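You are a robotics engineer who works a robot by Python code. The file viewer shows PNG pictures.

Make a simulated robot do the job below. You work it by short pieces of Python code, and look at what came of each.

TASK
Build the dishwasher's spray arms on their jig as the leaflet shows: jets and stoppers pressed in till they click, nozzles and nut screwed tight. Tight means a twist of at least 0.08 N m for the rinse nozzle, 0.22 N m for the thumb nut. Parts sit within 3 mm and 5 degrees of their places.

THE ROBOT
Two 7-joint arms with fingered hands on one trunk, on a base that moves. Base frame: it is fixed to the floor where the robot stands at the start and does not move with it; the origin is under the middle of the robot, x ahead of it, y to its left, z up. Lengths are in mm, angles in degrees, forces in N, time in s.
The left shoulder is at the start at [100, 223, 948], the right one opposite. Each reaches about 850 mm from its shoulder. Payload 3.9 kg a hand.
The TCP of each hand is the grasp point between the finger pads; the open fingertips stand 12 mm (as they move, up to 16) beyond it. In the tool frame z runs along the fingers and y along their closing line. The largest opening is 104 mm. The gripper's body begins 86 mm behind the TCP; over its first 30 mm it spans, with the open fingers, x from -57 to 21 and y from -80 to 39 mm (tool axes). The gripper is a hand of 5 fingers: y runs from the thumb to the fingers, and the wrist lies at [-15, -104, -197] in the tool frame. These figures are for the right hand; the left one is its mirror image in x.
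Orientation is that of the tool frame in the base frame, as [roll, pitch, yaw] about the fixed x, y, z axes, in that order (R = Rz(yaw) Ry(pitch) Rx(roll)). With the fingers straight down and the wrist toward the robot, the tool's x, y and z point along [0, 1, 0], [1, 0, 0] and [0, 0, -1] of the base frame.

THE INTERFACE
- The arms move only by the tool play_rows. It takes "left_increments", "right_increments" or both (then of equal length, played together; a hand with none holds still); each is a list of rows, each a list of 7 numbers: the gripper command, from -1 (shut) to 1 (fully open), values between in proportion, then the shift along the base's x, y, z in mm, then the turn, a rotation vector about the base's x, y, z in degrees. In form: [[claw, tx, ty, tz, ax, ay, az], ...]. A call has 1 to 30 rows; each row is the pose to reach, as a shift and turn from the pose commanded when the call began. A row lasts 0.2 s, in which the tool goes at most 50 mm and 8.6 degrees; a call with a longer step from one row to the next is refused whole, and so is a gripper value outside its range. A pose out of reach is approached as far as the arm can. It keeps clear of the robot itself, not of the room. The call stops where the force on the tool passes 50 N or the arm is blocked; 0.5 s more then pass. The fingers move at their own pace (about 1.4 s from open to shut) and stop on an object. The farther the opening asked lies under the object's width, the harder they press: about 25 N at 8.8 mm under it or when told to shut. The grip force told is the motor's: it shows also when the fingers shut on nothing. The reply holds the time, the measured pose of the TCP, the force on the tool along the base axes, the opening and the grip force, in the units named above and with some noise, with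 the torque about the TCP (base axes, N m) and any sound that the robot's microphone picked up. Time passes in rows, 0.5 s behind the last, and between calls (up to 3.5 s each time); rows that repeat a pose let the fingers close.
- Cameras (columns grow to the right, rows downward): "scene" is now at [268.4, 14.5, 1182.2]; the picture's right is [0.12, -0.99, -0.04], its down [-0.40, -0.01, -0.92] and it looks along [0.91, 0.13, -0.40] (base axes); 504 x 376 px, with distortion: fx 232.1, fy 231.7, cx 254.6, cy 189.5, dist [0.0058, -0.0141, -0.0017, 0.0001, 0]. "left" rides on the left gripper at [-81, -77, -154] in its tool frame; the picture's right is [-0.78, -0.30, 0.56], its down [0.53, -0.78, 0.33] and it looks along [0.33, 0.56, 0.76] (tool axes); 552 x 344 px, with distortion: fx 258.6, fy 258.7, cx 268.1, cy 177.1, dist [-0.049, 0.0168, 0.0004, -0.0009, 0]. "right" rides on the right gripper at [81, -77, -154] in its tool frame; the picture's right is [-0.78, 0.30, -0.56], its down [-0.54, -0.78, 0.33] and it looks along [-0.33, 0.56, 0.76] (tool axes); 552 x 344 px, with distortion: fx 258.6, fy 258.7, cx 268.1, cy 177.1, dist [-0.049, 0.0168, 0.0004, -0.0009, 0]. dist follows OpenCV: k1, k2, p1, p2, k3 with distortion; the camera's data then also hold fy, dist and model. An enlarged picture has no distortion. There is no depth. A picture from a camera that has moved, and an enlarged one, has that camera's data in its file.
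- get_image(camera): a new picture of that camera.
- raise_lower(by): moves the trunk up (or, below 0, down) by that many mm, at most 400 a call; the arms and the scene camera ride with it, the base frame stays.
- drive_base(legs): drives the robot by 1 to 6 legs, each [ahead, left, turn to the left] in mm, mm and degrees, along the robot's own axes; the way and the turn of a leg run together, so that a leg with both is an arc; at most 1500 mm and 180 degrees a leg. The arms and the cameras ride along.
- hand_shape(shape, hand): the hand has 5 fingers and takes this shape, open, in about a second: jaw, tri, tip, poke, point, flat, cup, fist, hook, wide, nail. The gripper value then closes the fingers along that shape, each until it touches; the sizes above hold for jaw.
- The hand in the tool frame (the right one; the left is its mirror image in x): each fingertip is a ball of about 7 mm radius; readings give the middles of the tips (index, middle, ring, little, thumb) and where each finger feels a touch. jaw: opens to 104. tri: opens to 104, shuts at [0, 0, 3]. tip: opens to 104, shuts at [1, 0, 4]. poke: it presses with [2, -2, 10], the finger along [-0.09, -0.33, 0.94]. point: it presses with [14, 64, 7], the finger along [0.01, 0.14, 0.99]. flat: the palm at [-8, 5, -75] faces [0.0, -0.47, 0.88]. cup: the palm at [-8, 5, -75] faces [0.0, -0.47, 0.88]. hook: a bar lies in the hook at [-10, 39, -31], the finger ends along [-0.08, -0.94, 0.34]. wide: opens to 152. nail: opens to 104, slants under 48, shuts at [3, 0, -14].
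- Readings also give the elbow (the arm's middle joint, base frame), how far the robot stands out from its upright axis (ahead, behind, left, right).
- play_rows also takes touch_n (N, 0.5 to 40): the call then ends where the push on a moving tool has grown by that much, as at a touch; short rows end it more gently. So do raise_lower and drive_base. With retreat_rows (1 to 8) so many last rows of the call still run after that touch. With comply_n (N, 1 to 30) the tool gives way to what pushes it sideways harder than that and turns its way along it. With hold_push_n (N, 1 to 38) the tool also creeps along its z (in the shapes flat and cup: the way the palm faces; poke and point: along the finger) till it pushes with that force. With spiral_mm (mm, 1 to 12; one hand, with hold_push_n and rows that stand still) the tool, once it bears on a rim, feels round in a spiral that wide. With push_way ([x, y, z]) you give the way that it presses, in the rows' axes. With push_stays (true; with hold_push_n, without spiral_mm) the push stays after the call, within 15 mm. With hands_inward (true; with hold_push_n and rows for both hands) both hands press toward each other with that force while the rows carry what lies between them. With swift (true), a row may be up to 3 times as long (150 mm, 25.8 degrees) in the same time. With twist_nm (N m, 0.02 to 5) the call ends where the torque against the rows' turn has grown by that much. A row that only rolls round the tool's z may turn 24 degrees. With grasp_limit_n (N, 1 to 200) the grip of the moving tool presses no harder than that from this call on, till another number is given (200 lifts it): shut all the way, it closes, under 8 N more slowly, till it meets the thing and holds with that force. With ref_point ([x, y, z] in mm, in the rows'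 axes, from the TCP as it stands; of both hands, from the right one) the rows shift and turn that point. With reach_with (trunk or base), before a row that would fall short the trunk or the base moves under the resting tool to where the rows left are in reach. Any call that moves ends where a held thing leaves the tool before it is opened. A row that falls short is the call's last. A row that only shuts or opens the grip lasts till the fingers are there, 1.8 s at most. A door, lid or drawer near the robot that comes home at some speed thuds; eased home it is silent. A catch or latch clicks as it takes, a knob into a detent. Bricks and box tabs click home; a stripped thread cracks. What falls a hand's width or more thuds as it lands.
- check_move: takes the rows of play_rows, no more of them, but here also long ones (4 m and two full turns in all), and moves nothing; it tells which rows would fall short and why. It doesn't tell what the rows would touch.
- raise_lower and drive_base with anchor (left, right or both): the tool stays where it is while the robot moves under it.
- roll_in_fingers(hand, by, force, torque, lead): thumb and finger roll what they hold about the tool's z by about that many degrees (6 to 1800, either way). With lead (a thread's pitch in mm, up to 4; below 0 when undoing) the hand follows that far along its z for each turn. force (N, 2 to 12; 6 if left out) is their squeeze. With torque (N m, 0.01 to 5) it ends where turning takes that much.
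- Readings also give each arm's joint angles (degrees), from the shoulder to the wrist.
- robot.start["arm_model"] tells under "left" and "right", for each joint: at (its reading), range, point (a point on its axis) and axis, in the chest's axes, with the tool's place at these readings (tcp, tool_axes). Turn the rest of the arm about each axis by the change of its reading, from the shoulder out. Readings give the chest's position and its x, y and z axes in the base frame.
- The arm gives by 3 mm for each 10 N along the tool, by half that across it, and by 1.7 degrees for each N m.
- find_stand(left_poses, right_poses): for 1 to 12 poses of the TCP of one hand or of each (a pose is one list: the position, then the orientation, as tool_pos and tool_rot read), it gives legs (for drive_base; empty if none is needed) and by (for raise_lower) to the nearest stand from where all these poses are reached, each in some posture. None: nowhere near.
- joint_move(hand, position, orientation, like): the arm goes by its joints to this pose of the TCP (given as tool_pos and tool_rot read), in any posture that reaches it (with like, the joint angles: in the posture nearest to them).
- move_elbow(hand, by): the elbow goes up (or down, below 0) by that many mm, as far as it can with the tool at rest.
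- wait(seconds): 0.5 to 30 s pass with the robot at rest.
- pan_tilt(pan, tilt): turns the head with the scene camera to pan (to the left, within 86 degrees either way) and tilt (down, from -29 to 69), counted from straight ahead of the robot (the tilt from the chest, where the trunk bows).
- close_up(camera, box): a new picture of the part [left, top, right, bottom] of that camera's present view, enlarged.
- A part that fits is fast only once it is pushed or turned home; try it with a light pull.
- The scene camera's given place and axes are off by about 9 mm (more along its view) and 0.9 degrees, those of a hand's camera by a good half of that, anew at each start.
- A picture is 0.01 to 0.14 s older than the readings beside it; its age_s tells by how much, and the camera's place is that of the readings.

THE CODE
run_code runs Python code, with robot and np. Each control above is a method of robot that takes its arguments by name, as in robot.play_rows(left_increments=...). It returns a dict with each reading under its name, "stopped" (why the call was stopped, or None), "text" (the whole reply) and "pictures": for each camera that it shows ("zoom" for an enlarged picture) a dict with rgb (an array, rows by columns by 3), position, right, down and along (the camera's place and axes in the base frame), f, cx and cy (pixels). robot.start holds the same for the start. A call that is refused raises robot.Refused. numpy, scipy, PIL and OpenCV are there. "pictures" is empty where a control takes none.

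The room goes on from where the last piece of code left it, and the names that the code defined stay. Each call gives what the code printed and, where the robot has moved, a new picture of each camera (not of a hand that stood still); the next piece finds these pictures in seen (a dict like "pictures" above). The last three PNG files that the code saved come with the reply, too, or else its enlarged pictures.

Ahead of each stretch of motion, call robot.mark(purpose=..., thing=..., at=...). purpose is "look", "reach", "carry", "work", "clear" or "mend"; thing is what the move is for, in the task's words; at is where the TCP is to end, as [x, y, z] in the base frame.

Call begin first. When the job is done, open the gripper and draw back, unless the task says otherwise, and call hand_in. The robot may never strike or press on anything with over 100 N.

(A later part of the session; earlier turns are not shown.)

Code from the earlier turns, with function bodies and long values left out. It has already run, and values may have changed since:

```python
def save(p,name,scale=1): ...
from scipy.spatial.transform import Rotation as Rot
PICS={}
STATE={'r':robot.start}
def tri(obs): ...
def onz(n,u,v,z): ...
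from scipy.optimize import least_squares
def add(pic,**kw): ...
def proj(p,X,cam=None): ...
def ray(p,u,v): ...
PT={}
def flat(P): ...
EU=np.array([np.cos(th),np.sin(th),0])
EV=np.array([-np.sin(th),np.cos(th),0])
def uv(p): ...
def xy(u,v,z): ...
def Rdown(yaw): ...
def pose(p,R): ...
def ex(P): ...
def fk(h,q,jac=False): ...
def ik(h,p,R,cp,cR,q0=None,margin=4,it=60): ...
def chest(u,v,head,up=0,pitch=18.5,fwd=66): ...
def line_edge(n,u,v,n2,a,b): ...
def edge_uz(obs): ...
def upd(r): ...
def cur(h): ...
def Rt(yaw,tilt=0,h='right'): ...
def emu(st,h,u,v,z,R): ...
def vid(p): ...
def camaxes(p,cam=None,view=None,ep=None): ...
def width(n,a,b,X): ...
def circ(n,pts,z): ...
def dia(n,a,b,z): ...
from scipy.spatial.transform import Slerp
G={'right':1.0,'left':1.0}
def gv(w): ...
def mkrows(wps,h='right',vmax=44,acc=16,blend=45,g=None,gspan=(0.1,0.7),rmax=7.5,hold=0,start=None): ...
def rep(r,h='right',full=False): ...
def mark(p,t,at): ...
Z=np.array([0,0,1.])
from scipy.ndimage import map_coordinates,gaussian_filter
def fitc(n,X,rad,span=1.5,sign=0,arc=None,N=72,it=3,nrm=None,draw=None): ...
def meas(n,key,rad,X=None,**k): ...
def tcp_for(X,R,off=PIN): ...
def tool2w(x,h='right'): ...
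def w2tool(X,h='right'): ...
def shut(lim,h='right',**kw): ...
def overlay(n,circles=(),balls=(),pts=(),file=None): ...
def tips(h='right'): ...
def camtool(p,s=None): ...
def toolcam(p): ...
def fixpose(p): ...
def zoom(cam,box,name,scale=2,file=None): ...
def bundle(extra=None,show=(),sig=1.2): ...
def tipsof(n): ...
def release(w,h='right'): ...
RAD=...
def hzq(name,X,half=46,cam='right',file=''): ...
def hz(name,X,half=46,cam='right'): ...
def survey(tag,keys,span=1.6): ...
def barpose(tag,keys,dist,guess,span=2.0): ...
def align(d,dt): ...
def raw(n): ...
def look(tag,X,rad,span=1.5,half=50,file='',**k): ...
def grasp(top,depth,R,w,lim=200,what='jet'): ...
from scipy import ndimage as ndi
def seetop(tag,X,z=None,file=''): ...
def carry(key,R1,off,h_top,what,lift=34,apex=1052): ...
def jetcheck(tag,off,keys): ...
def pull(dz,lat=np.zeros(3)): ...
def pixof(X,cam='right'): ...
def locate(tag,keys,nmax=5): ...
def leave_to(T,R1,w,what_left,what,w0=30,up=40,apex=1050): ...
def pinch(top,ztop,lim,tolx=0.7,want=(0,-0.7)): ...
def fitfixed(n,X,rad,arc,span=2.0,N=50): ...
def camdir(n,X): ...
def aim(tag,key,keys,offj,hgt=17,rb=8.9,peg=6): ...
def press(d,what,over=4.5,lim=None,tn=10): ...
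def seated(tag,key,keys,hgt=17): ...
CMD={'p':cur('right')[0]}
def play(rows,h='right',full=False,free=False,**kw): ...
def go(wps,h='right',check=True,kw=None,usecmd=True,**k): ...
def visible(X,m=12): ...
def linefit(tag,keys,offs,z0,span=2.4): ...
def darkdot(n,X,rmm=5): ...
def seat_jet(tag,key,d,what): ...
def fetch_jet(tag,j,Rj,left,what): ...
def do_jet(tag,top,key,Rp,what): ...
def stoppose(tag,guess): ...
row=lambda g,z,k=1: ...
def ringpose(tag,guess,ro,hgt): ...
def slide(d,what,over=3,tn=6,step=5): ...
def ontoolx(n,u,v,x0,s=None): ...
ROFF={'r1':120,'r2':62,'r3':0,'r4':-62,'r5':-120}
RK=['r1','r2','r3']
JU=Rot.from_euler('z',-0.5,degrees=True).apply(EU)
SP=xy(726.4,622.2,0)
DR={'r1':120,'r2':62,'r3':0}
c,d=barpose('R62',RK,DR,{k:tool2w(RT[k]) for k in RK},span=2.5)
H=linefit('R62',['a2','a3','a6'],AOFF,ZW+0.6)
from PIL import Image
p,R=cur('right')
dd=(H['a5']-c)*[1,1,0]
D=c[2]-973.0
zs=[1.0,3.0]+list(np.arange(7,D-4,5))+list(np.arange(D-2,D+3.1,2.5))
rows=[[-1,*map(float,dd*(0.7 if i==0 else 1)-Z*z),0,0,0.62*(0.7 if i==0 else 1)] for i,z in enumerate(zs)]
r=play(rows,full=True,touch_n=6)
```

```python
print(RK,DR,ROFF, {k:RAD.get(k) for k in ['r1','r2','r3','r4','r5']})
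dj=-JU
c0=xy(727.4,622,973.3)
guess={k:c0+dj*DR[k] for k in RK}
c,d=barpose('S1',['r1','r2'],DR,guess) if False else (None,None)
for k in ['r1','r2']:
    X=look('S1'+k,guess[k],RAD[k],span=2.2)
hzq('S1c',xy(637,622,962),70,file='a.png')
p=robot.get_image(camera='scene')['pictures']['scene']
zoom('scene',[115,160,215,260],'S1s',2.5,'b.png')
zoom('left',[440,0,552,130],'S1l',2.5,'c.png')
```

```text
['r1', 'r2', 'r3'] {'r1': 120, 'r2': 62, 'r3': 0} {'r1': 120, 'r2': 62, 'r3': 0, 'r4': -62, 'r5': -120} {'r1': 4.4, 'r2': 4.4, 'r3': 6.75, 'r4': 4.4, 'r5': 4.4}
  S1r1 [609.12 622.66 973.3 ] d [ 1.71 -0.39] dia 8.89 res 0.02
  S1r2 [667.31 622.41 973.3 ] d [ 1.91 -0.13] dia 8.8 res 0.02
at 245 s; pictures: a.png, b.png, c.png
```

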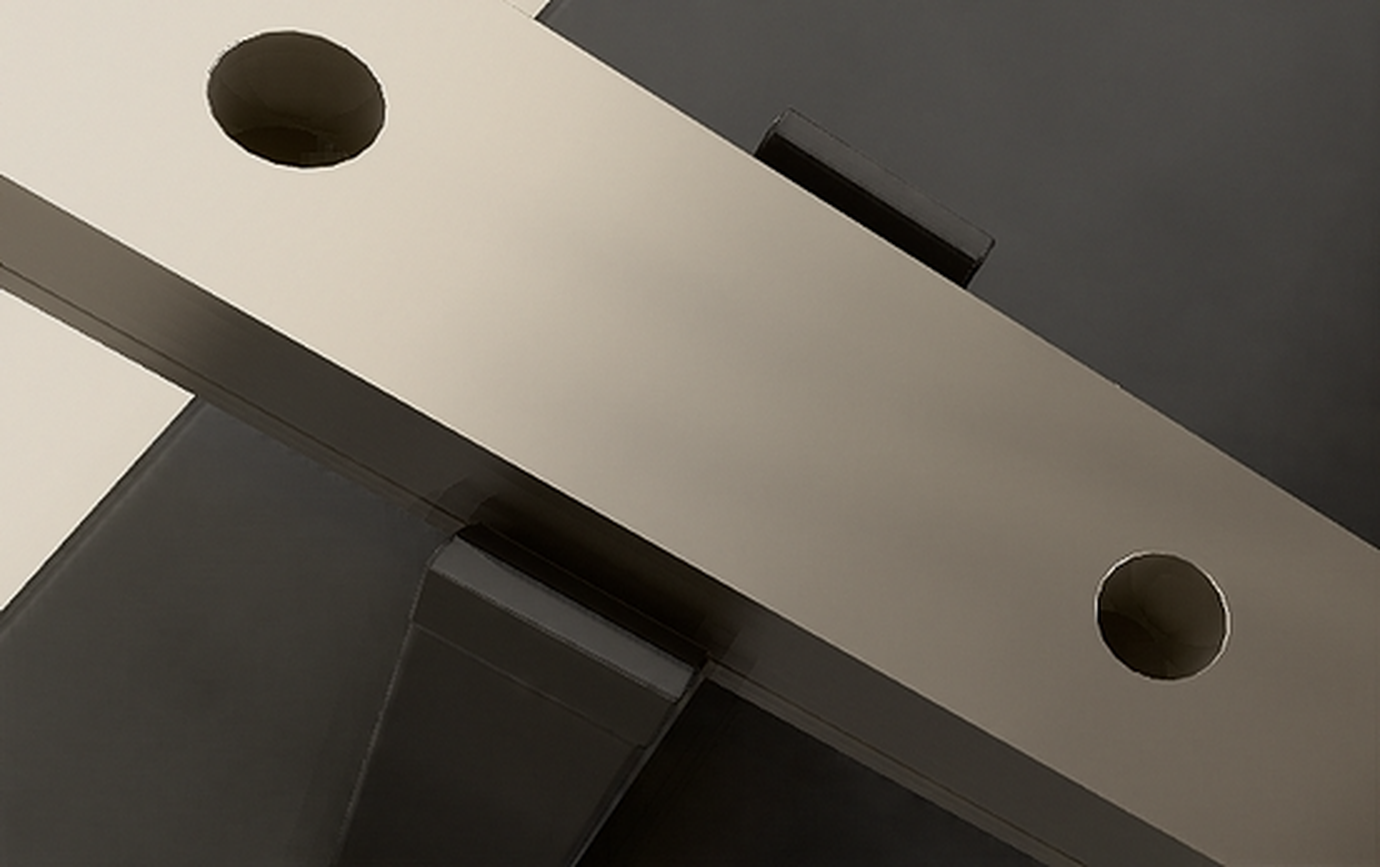

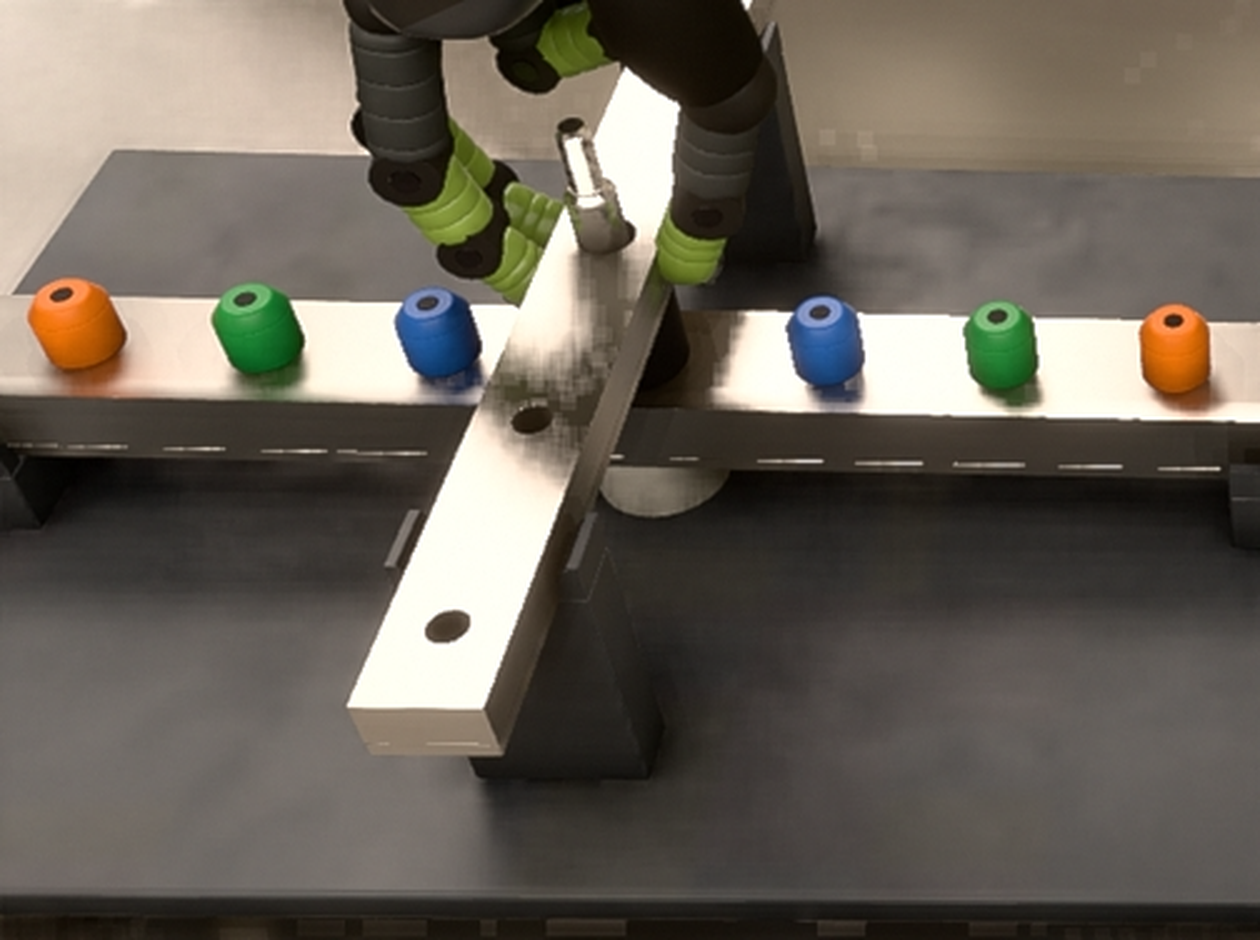

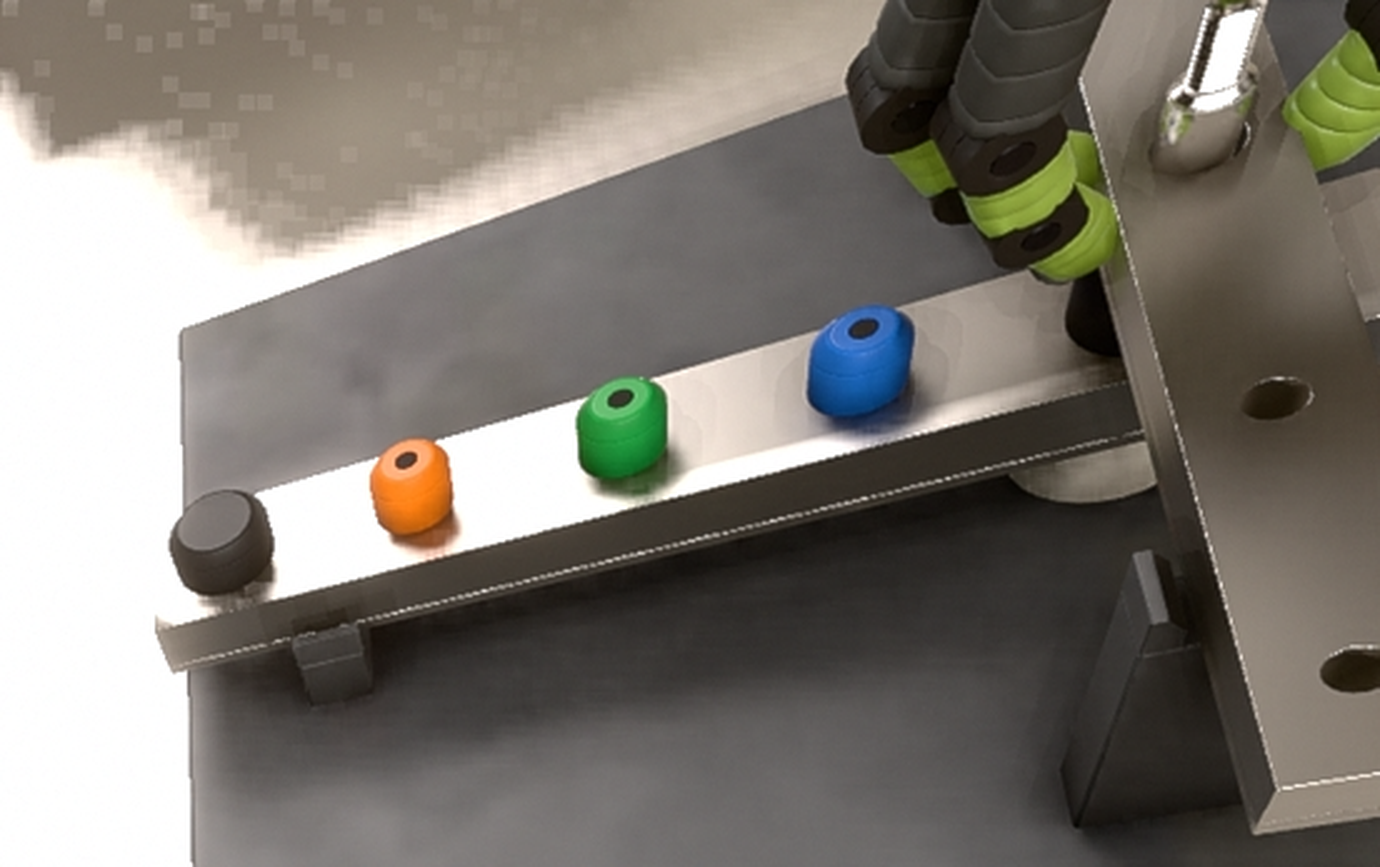

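```python
for n,f in zip(['R56n','R41n','R39n'],['a.png','b.png','c.png']):
    p=PICS[n];print(n,uv(p['position']),p['rgb'].shape,p['scale'])
    save(p,f,p['scale'])
print([k for k in PICS if 'n1' in k or 'n2' in k][-20:])
```

```text
R56n [ 768.59   95.32 1062.66] (347, 552, 3) 2.5
R41n [ 664.62  193.61 1067.98] (347, 552, 3) 2.5
R39n [ 668.84  151.38 1069.72] (347, 552, 3) 2.5
['R35n1', 'R39n1', 'R41n1']
at 245 s; pictures: a.png, b.png, c.png
```

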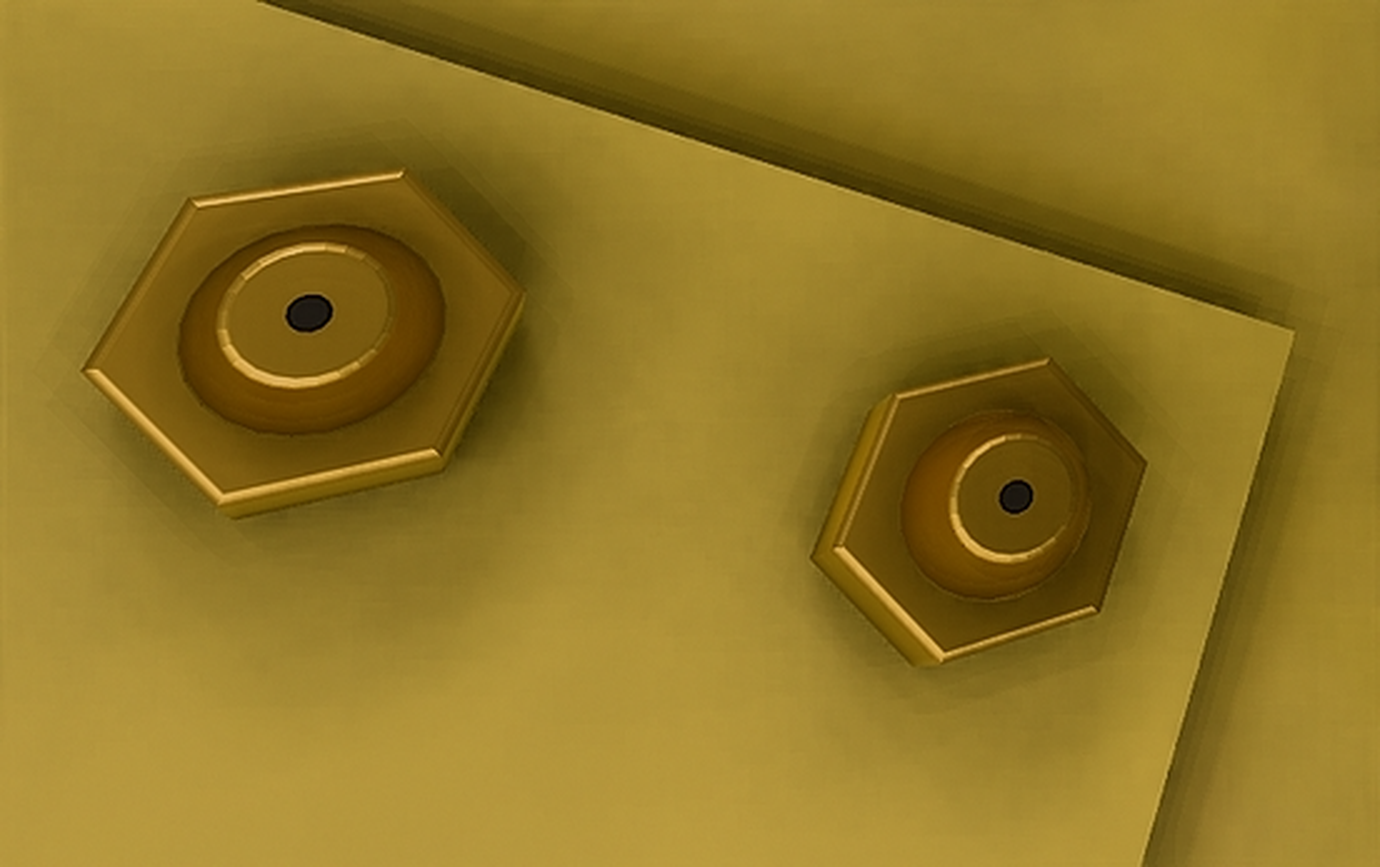

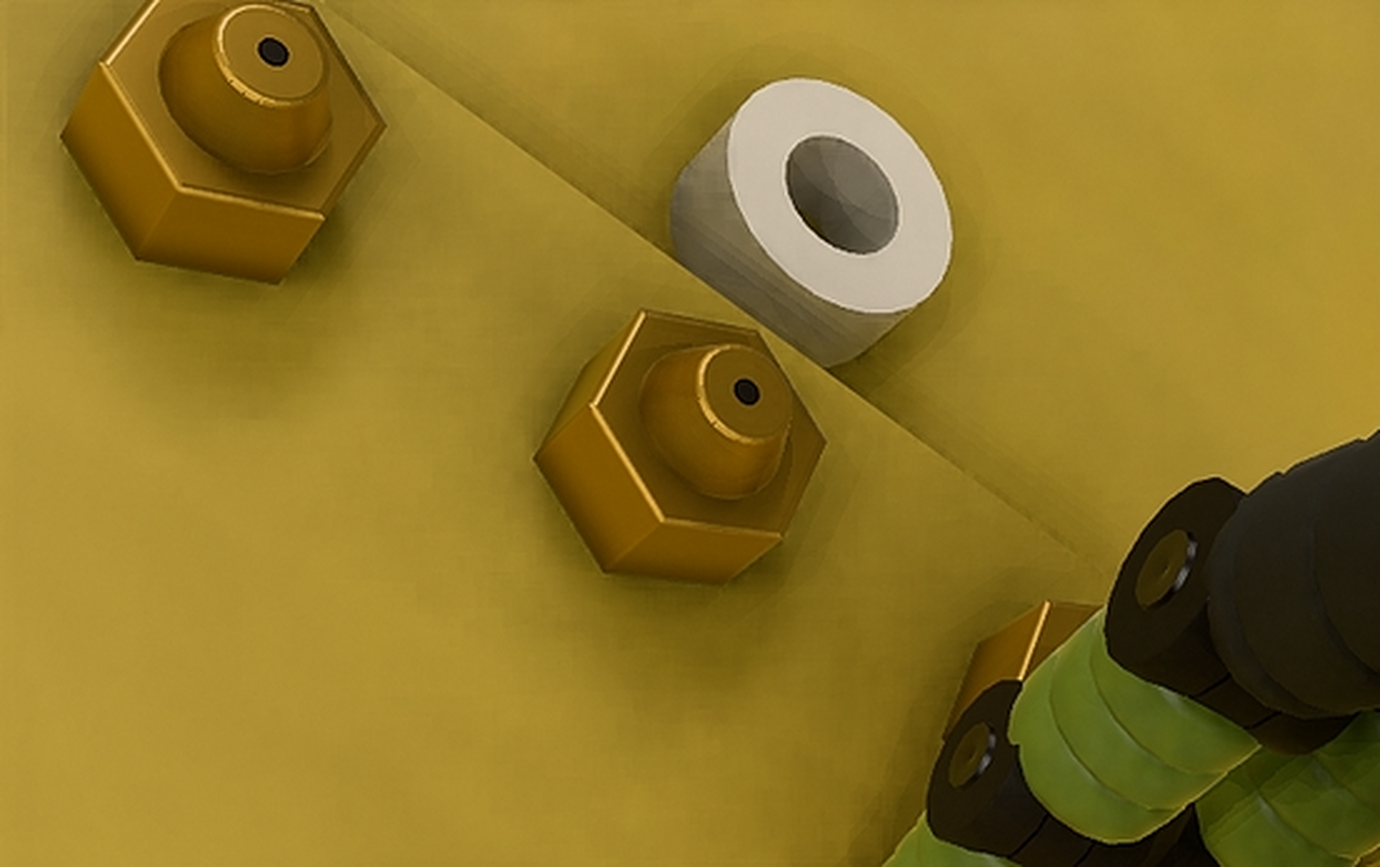

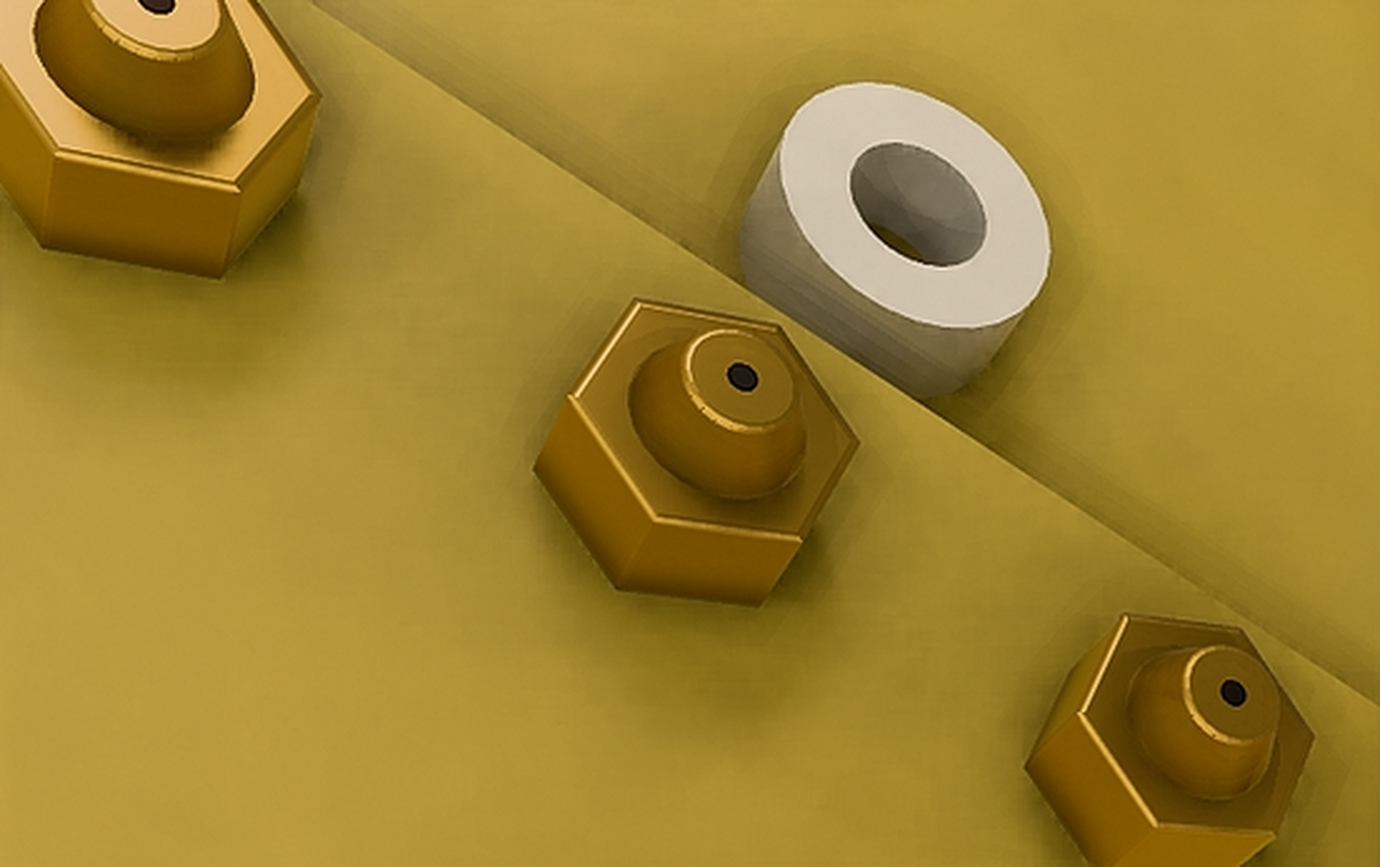

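```python
def hexpts(c,rc,ang):
    a=np.radians(ang+60*np.arange(6));return c+rc*(np.cos(a)[:,None]*EU+np.sin(a)[:,None]*EV)
def fithex(n,top,bot,dot,c0):
    def f(x):
        c=xy(x[0],x[1],901.4);T=proj(n,hexpts(c+Z*x[3],x[2],x[4]));Bq=proj(n,hexpts(c,x[2],x[4]))
        r=[]
        for q in top:r.append(T[np.argmin(np.linalg.norm(T-q,axis=1))]-q)
        for q in bot:r.append(Bq[np.argmin(np.linalg.norm(Bq-q,axis=1))]-q)
        r.append(proj(n,c+Z*x[5])-dot);return np.concatenate(r)
    s=least_squares(f,[*uv(c0)[:2],12.7,10,0,17]);print(s.x.round(2),'AF',round(s.x[2]*3**.5,2),np.abs(s.fun).max().round(1))
fithex('R39n',[(637,298),(780,323),(859,442),(802,539),(655,519),(569,397)],[(534,468),(616,590),(762,606)],(742,376),PT['n2'])
fithex('R41n',[(643,310),(826,440),(783,537),(663,521),(591,404)],[(534,459),(605,572),(724,585)],(746,391),PT['n2'])
for k in ['n1','n2','n3','n4']:print(k,uv(PT[k]))
print(STATE['r']['right_fingertips'])
am=robot.start['arm_model']['right'];print(am if not isinstance(am,dict) else {k:(v if k!='joints' else [j['range'] for j in v]) for k,v in am.items()})
```

```text
[794.28 157.1   11.49  11.06   0.    17.2 ] AF 19.9 2.5
[793.95 157.12  11.41  10.91   0.23  16.94] AF 19.77 2.2
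n1 [793.2  202.57 918.26]
n2 [793.18 157.55 918.19]
n3 [792.93 112.51 918.26]
n4 [792.94  67.41 918.31]
[[8.0, 17.9, 3.4], [-9.4, 18.5, 3.7], [-25.0, -4.1, -65.3], [-37.4, -6.2, -70.9], [0.3, -17.0, 2.4]]
{'at': [168.28, 12.01, -78.24, 58.49, 101.79, -115.23, 51.49], 'range': [[-66.0, 170.0], [-23.0, 147.0], [-147.0, 147.0], [2.0, 144.0], [-164.0, 164.0], [-115.0, 115.0], [-172.0, 172.0]], 'point': [[38.1, -154.6, 0.0], [38.1, -224.1, 0.0], [57.5, -244.6, 94.1], [99.5, -273.4, 318.6], [101.4, -218.6, 400.8], [94.7, -73.2, 546.1], [140.0, -73.1, 514.9]], 'axis': [[0.0003, -1.0, -0.001], [0.9795, 0.0005, -0.2014], [0.197, -0.209, 0.9579], [-0.9674, -0.1999, 0.1554], [-0.0326, 0.7069, 0.7066], [0.4435, -0.6233, 0.644], [0.8241, 0.0012, -0.5664]], 'slides': [False, False, False, False, False, False, False], 'tcp': [256.3, -57.9, 392.2], 'tool_axes': [[-0.0005, 1.0, 0.0014], [0.9483, 0.0, 0.3173], [0.3173, 0.0014, -0.9483]]}
at 245 s; pictures: none, as the robot has not moved
```

```python
ZR=973.3
for k in ROFF:PT[k]=xy(*SP[:2],ZR)*1 - JU*ROFF[k] if np.size(SP)==2 else None
print(SP)
```

```text
[837.48 461.97   0.  ]
at 245 s; pictures: none, as the robot has not moved
```

```python
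for k in ROFF:PT[k]=SP*[1,1,0]+Z*ZR-JU*ROFF[k];print(k,uv(PT[k]))
def chk(poses):
    p,R=cur('right');rows=[]
    for P,Rr in poses:rows.append([-1,*map(float,P-p),*map(float,(Rr*R.inv()).as_rotvec(degrees=True))])
    return robot.check_move(right_increments=rows)['text']
p,R=cur('right')
for k in ['r1','r2','r4','r5']:
    print(k,chk([(p+Z*70,R),(PT[k]+Z*70,Rt(90)),(PT[k]+Z*11,Rt(90))]))
for k in ['n1','n2','n3','n4']:
    for yaw in (30,-30):
        print(k,yaw,chk([(p+Z*70,R),(xy(760,450,1050),Rt(60)),(PT[k]+Z*70,Rt(yaw)),(PT[k]-Z*4,Rt(yaw))]))
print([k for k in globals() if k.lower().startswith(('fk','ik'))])
```

```text
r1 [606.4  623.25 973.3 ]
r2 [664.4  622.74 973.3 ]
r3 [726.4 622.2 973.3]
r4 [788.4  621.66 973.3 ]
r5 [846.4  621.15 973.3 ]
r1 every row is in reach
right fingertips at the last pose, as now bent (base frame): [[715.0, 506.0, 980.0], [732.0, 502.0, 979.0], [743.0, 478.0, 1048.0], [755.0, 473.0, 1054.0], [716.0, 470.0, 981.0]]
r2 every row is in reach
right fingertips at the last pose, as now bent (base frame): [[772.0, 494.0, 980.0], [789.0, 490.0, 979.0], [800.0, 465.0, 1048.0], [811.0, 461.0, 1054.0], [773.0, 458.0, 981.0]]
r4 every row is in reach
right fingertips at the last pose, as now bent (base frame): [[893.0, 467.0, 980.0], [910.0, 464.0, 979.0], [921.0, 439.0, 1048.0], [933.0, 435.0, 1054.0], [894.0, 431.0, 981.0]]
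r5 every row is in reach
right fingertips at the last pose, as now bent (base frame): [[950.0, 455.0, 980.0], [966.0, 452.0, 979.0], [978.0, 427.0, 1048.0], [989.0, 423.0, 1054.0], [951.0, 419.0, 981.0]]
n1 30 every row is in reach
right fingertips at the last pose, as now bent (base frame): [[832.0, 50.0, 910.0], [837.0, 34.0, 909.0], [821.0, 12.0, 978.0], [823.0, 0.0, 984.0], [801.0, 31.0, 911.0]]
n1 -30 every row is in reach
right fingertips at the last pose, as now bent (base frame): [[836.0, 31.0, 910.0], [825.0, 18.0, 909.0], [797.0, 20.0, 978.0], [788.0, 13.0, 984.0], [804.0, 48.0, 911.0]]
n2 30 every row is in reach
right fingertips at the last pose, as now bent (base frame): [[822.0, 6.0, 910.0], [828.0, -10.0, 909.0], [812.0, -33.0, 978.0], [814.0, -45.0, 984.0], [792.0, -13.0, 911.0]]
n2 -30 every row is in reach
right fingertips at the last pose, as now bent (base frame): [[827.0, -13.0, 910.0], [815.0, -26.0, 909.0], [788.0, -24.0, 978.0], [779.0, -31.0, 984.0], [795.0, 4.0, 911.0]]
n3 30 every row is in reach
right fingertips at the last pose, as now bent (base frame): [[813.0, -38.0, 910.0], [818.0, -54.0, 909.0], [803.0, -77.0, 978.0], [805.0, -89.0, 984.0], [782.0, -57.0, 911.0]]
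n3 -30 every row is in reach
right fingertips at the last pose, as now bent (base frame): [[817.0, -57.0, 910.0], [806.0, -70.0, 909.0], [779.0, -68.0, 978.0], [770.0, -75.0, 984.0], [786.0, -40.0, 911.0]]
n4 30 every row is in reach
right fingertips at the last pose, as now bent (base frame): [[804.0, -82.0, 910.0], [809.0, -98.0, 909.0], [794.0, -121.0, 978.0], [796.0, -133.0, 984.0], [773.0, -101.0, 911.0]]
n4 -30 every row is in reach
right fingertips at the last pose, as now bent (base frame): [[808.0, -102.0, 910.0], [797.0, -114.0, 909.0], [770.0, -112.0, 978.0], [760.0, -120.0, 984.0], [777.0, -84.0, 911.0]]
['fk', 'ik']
at 245 s; pictures: scene
```

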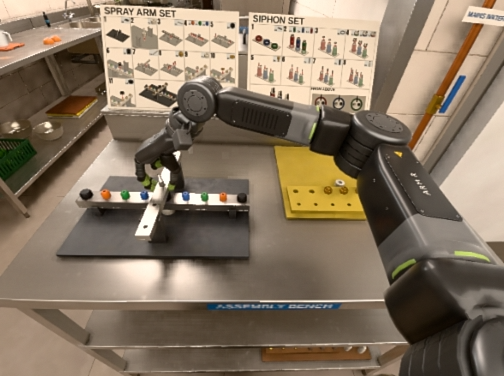

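```python
p,R=cur('right');R1=Rt(30)
Tn=tcp_for(PT['n1'],R1,[0.5,0,0]);Tn[2]=962
mark('clear','rinse arm',p+Z*60);release(38)
mark('reach','rinse nozzle',Tn*[1,1,0]+Z*914.6)
wp=[(p*[1,1,0]+Z*1055,R,30),(xy(750,500,1055),Slerp([0,1],Rot.concatenate([R,R1]))(0.4),90),(Tn+Z*45,R1,40),(Tn,R1)]
r=go(wp,g=1.0,gspan=(0.4,0.95),hold=1,acc=13)
r=upd(robot.hand_shape(shape='tip',hand='right'));G['right']=1.0;rep(r,full=True)
t=locate('S2',['h1','h2','n1','n2','n3','ub','hj1','hj2'])
```

```text
meas-cmd [ 0.55 -0.19 -0.3 ]
t=246.4 uvz [729.14 621.37 971.5 ] rot [179.8, 0.1, 168.0] F [0.2, 0.2, -0.4] T [-0.01, -0.01, -0.01] gap 39.2 gf 0.1 stop: None {'left_mean force': [-0.11, 0.0, -0.09], 'right_mean force': [-0.58, 0.19, 0.46], "right joints allow a turn about the tool's z of": [190.0, -80.0]}
  meas-cmd [ 0.19 -0.71 -0.9 ]
t=250.9 uvz [793.64 201.43 961.1 ] rot [-179.9, -0.2, 108.4] F [1.0, -0.2, -0.2] T [0.01, -0.01, 0.01] gap 98.1 gf 0.1 stop: None {"right joints allow a turn about the tool's z of": [160.0, -170.0]}
  tips [9.2, 57.9, 3.7] [0.3, -58.7, 2.3] q [99.8, 97.9, -85.6, 109.4, 85.6, -62.3, 11.5] elbow [ 470.34  -43.22 1110.  ] chest [278.3, 386.2, 1117.0]
t=251.9 uvz [793.45 201.39 961.2 ] rot [-179.9, -0.2, 108.4] F [0.1, 1.2, 0.0] T [0.01, 0.03, -0.05] gap 99.0 gf 0.0 stop: None {}
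  tips [0.4, 59.5, 2.1] [-0.3, -59.8, 1.9] q [99.8, 97.9, -85.6, 109.4, 85.6, -62.3, 11.5] elbow [ 470.34  -43.22 1110.  ] chest [278.2, 386.2, 1117.0]
  locate [-0.21 -1.16 -0.02] ['h1', 'h2', 'n1', 'n3', 'hj1'] res 1.2
at 252 s; pictures: scene, right, 1035_zoom.png, 1037_zoom.png, 1039_zoom.png
```

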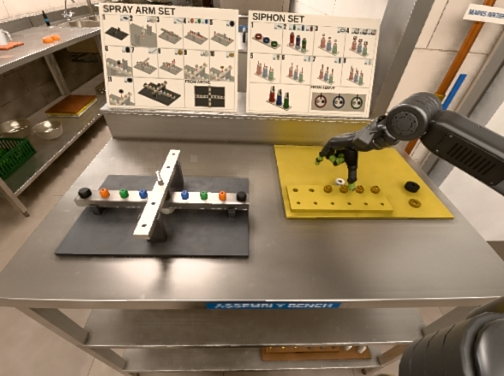

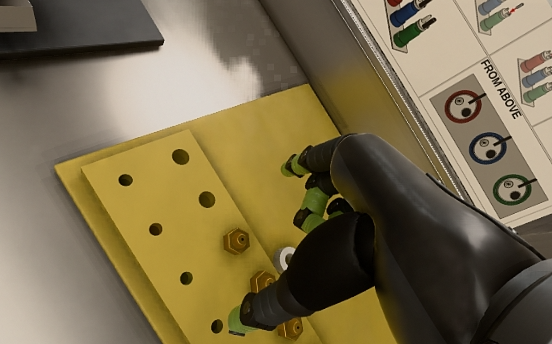

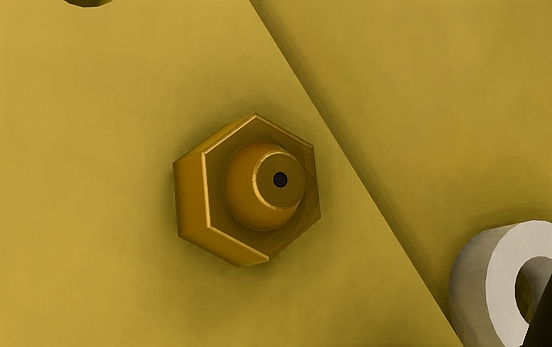

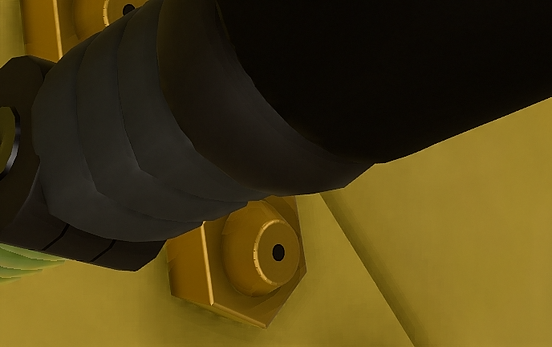

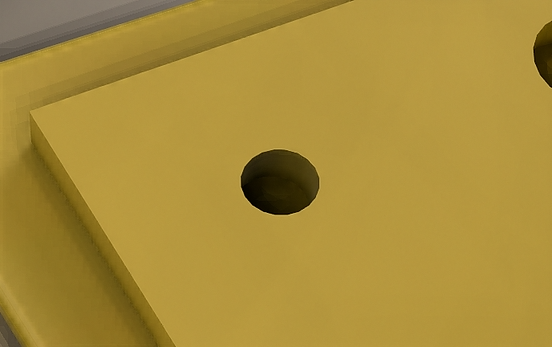

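```python
zoom('scene',[100,42,185,108],'L1',2.5,'a.png')
zoom('scene',[160,42,245,114],'L2',2.5,'b.png')
zoom('scene',[110,140,230,250],'L3',2.5,'c.png')
```

```text
at 252 s; pictures: a.png, b.png, c.png
```

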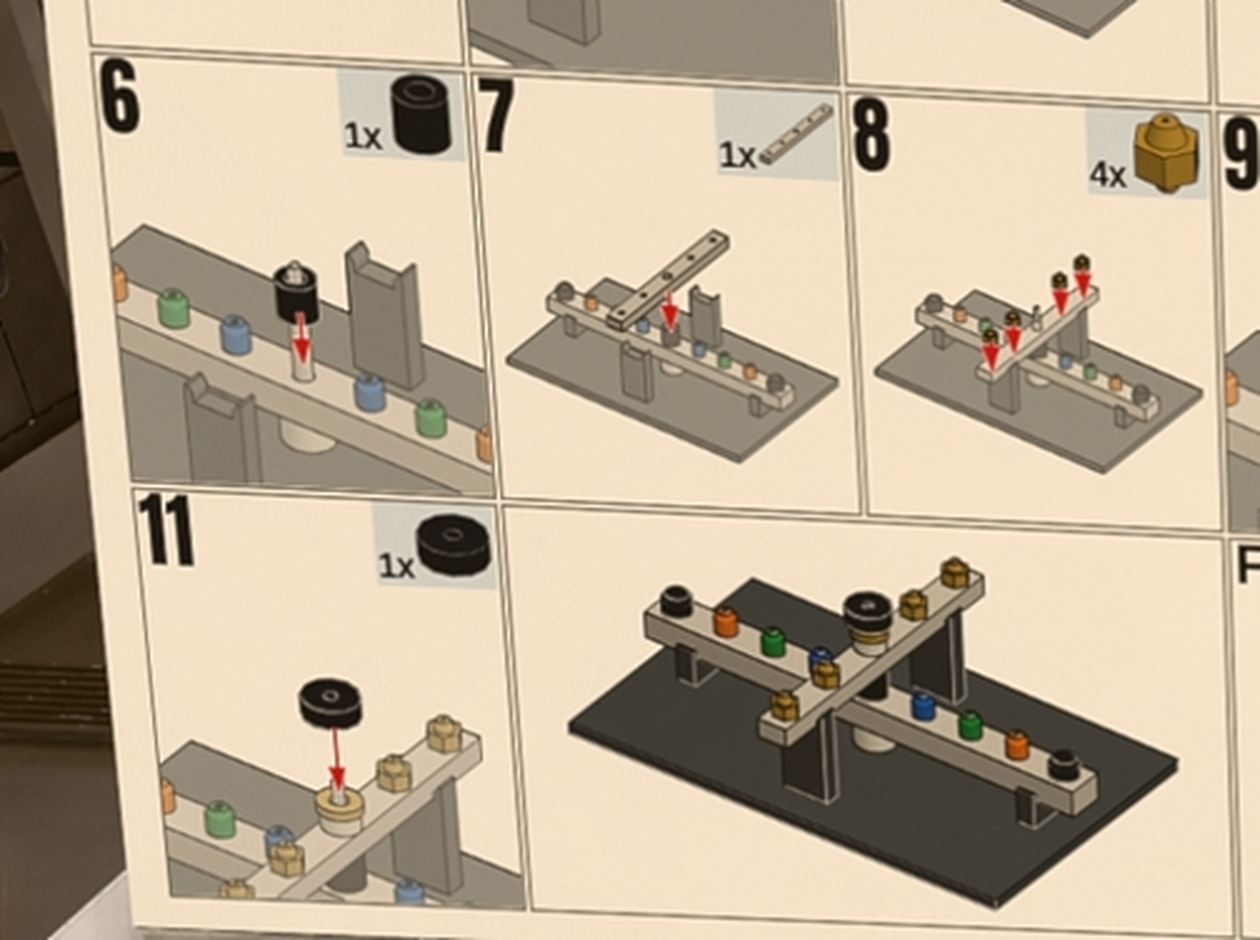

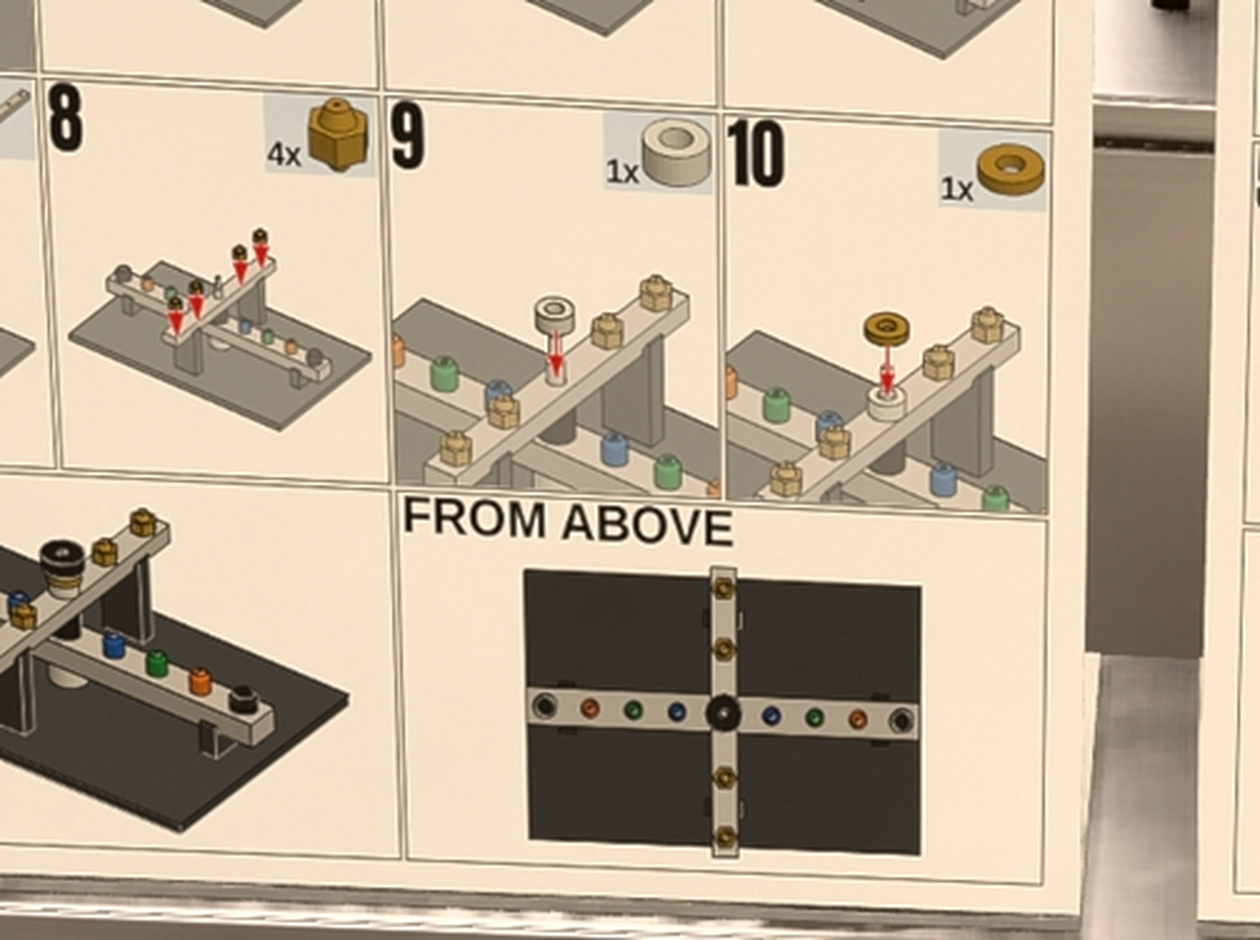

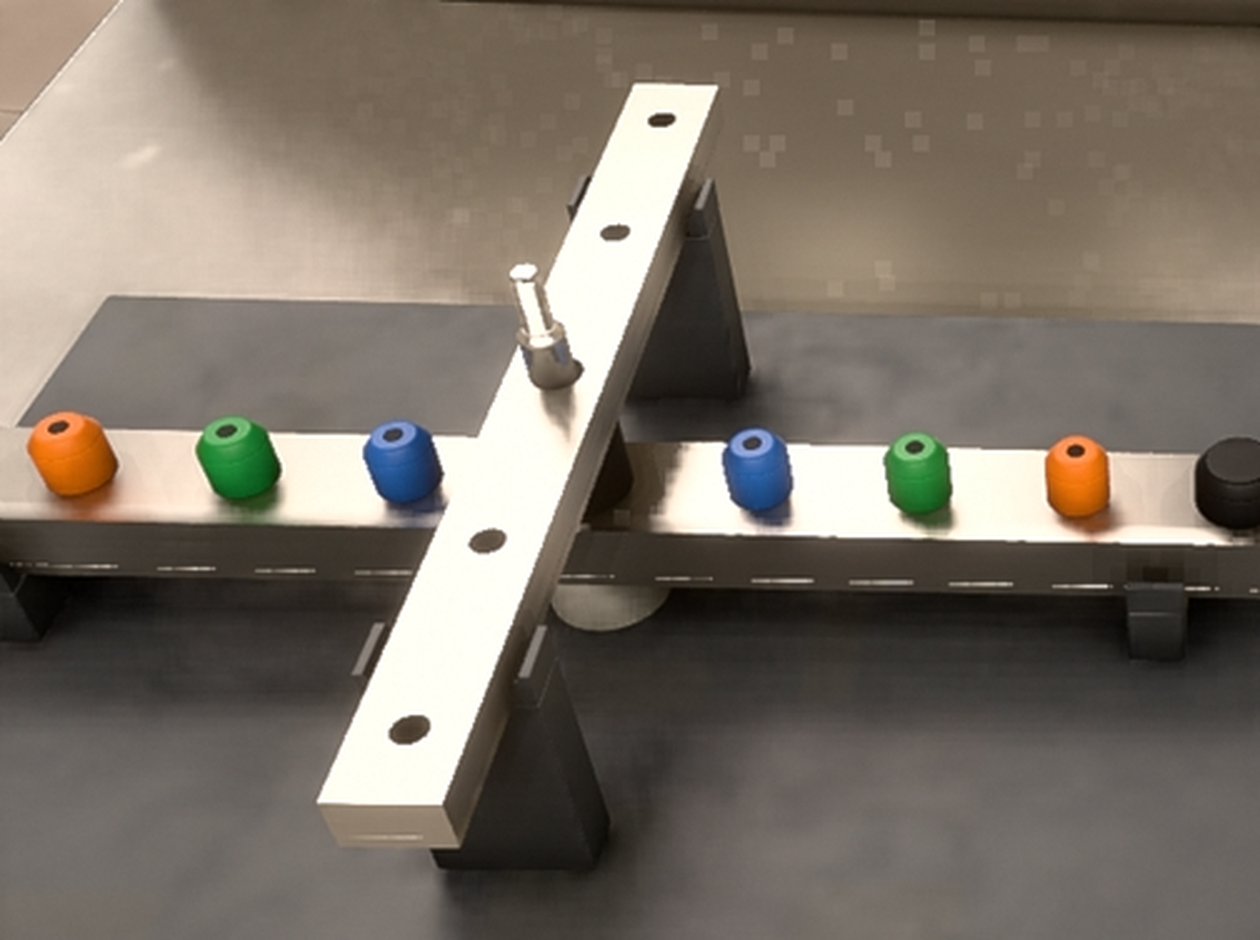

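```python
N=seetop('S2t',PT['n1']+t)
p,R=cur('right');T=tcp_for(N,R1,[0.2,0,0]);T[2]=915.0;print(uv(T))
mark('reach','rinse nozzle',T);CMD['p']=p
r=go([(T,R1)],g=gv(31),gspan=(0,0.55),hold=2,vmax=12,acc=5)
N=seetop('S3t',N)
hzq('S3',N-Z*8,60);overlay('S3',balls=tips(),pts=[N],file='a.png')
zoom('scene',[300,160,384,215],'S3s',2.5,'b.png')
print(STATE['r']['right_fingertips'])
```

```text
S2t [793.04 201.37 918.24] tool [ 0.04 -0.28 42.96]
[793.14 201.2  915.  ]
  meas-cmd [0.4 0.2 0.4]
t=253.8 uvz [793.55 201.41 915.4 ] rot [-179.9, -0.2, 108.4] F [0.4, 0.3, 0.3] T [0.0, -0.02, -0.04] gap 30.4 gf 0.0 stop: None {'left_mean force': [-0.38, -0.38, -0.16], 'right_mean force': [-0.02, 0.01, -0.13], "right joints allow a turn about the tool's z of": [160.0, -170.0]}
  tips [0.2, 21.9, 3.8] [-0.2, -22.0, 2.9] q [95.1, 98.7, -90.0, 110.2, 82.5, -53.4, 12.6] elbow [ 468.06  -42.57 1111.9 ] chest [278.2, 386.2, 1117.0]
Traceback (most recent call last):
  File "code97", line 5, in <module>
    N=seetop('S3t',N)
  File "code50", line 2, in seetop
    hzq(tag,X,50,file=file);v=raw(tag);Y=onz(tag,*darkdot(tag,X),X[2] if z is None else z);print(' ',tag,uv(Y),'tool',w2tool(Y));return Y
                                                  ~~~~~~~^^^^^^^
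  File "code67", line 12, in darkdot
    return (best[1]+0.5)*s-0.5
            ~~~~^^^
TypeError: 'NoneType' object is not subscriptable
at 254 s; pictures: scene, right, 1045_zoom.png, 1049_zoom.png
```

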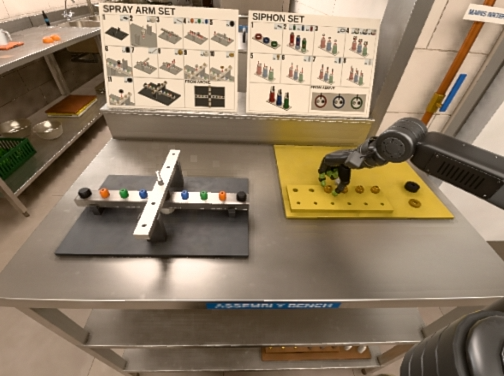

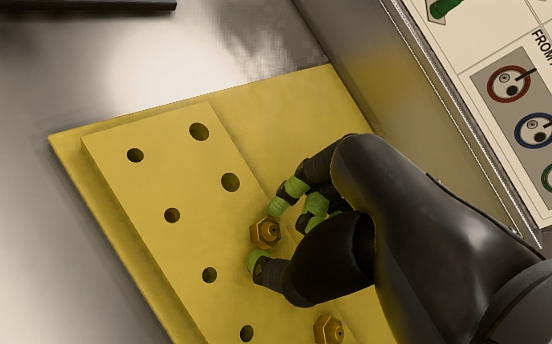

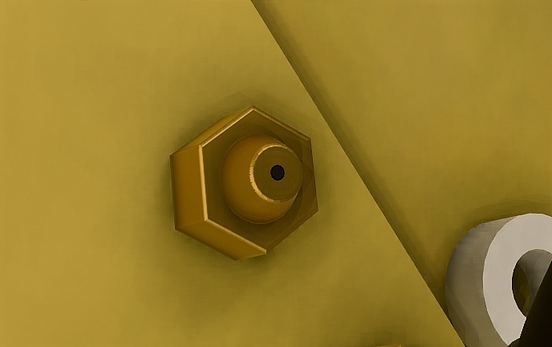

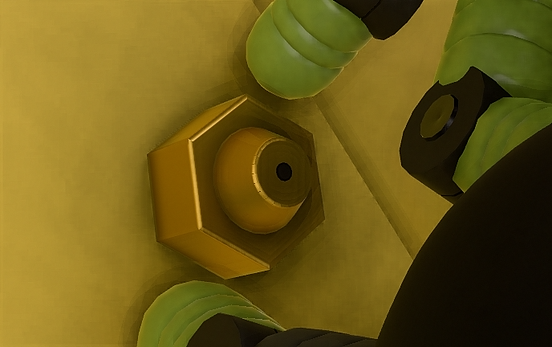

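```python
def darkdot(n,X,rmm=5):
    p=PICS[n];s=p['scale'];img=np.asarray(p['rgb'],float);c=(proj(p,X)+0.5)/s-0.5;pxmm=p['f']/((X-p['position'])@p['along'])
    m=gaussian_filter(img.max(2),0.8);yy,xx=np.mgrid[:m.shape[0],:m.shape[1]];near=np.hypot(xx-c[0],yy-c[1])<rmm*pxmm
    lo,hi=np.percentile(m[near],2),np.percentile(m[near],60)
    for fr in (0.45,0.3,0.18):
        lab,N=ndi.label(m<lo+(hi-lo)*fr);best=None
        for i in np.unique(lab[near]):
            if i==0:continue
            a=lab==i;A=a.sum()/pxmm**2
            if 0.8<A<40:
                q=np.array([xx[a].mean(),yy[a].mean()]);sc=np.linalg.norm(q-c)/pxmm-min(A,8)*0.3
                if best is None or sc<best[0]:best=(sc,q)
        if best is not None:break
    return (best[1]+0.5)*s-0.5
N=seetop('S3t',N)
hzq('S3',N-Z*8,60);overlay('S3',balls=tips(),pts=[N],file='a.png')
zoom('scene',[300,160,384,215],'S3s',2.5,'b.png')
print(STATE['r']['right_fingertips'])
```

```text
S3t [794.19 200.79 918.24] tool [-0.84  0.25 -2.85]
[[0.2, 21.9, 3.8], [-8.7, -3.8, -47.9], [-25.0, -6.7, -56.0], [-35.9, -7.7, -62.6], [-0.2, -22.0, 2.9]]
at 254 s; pictures: a.png, b.png
```

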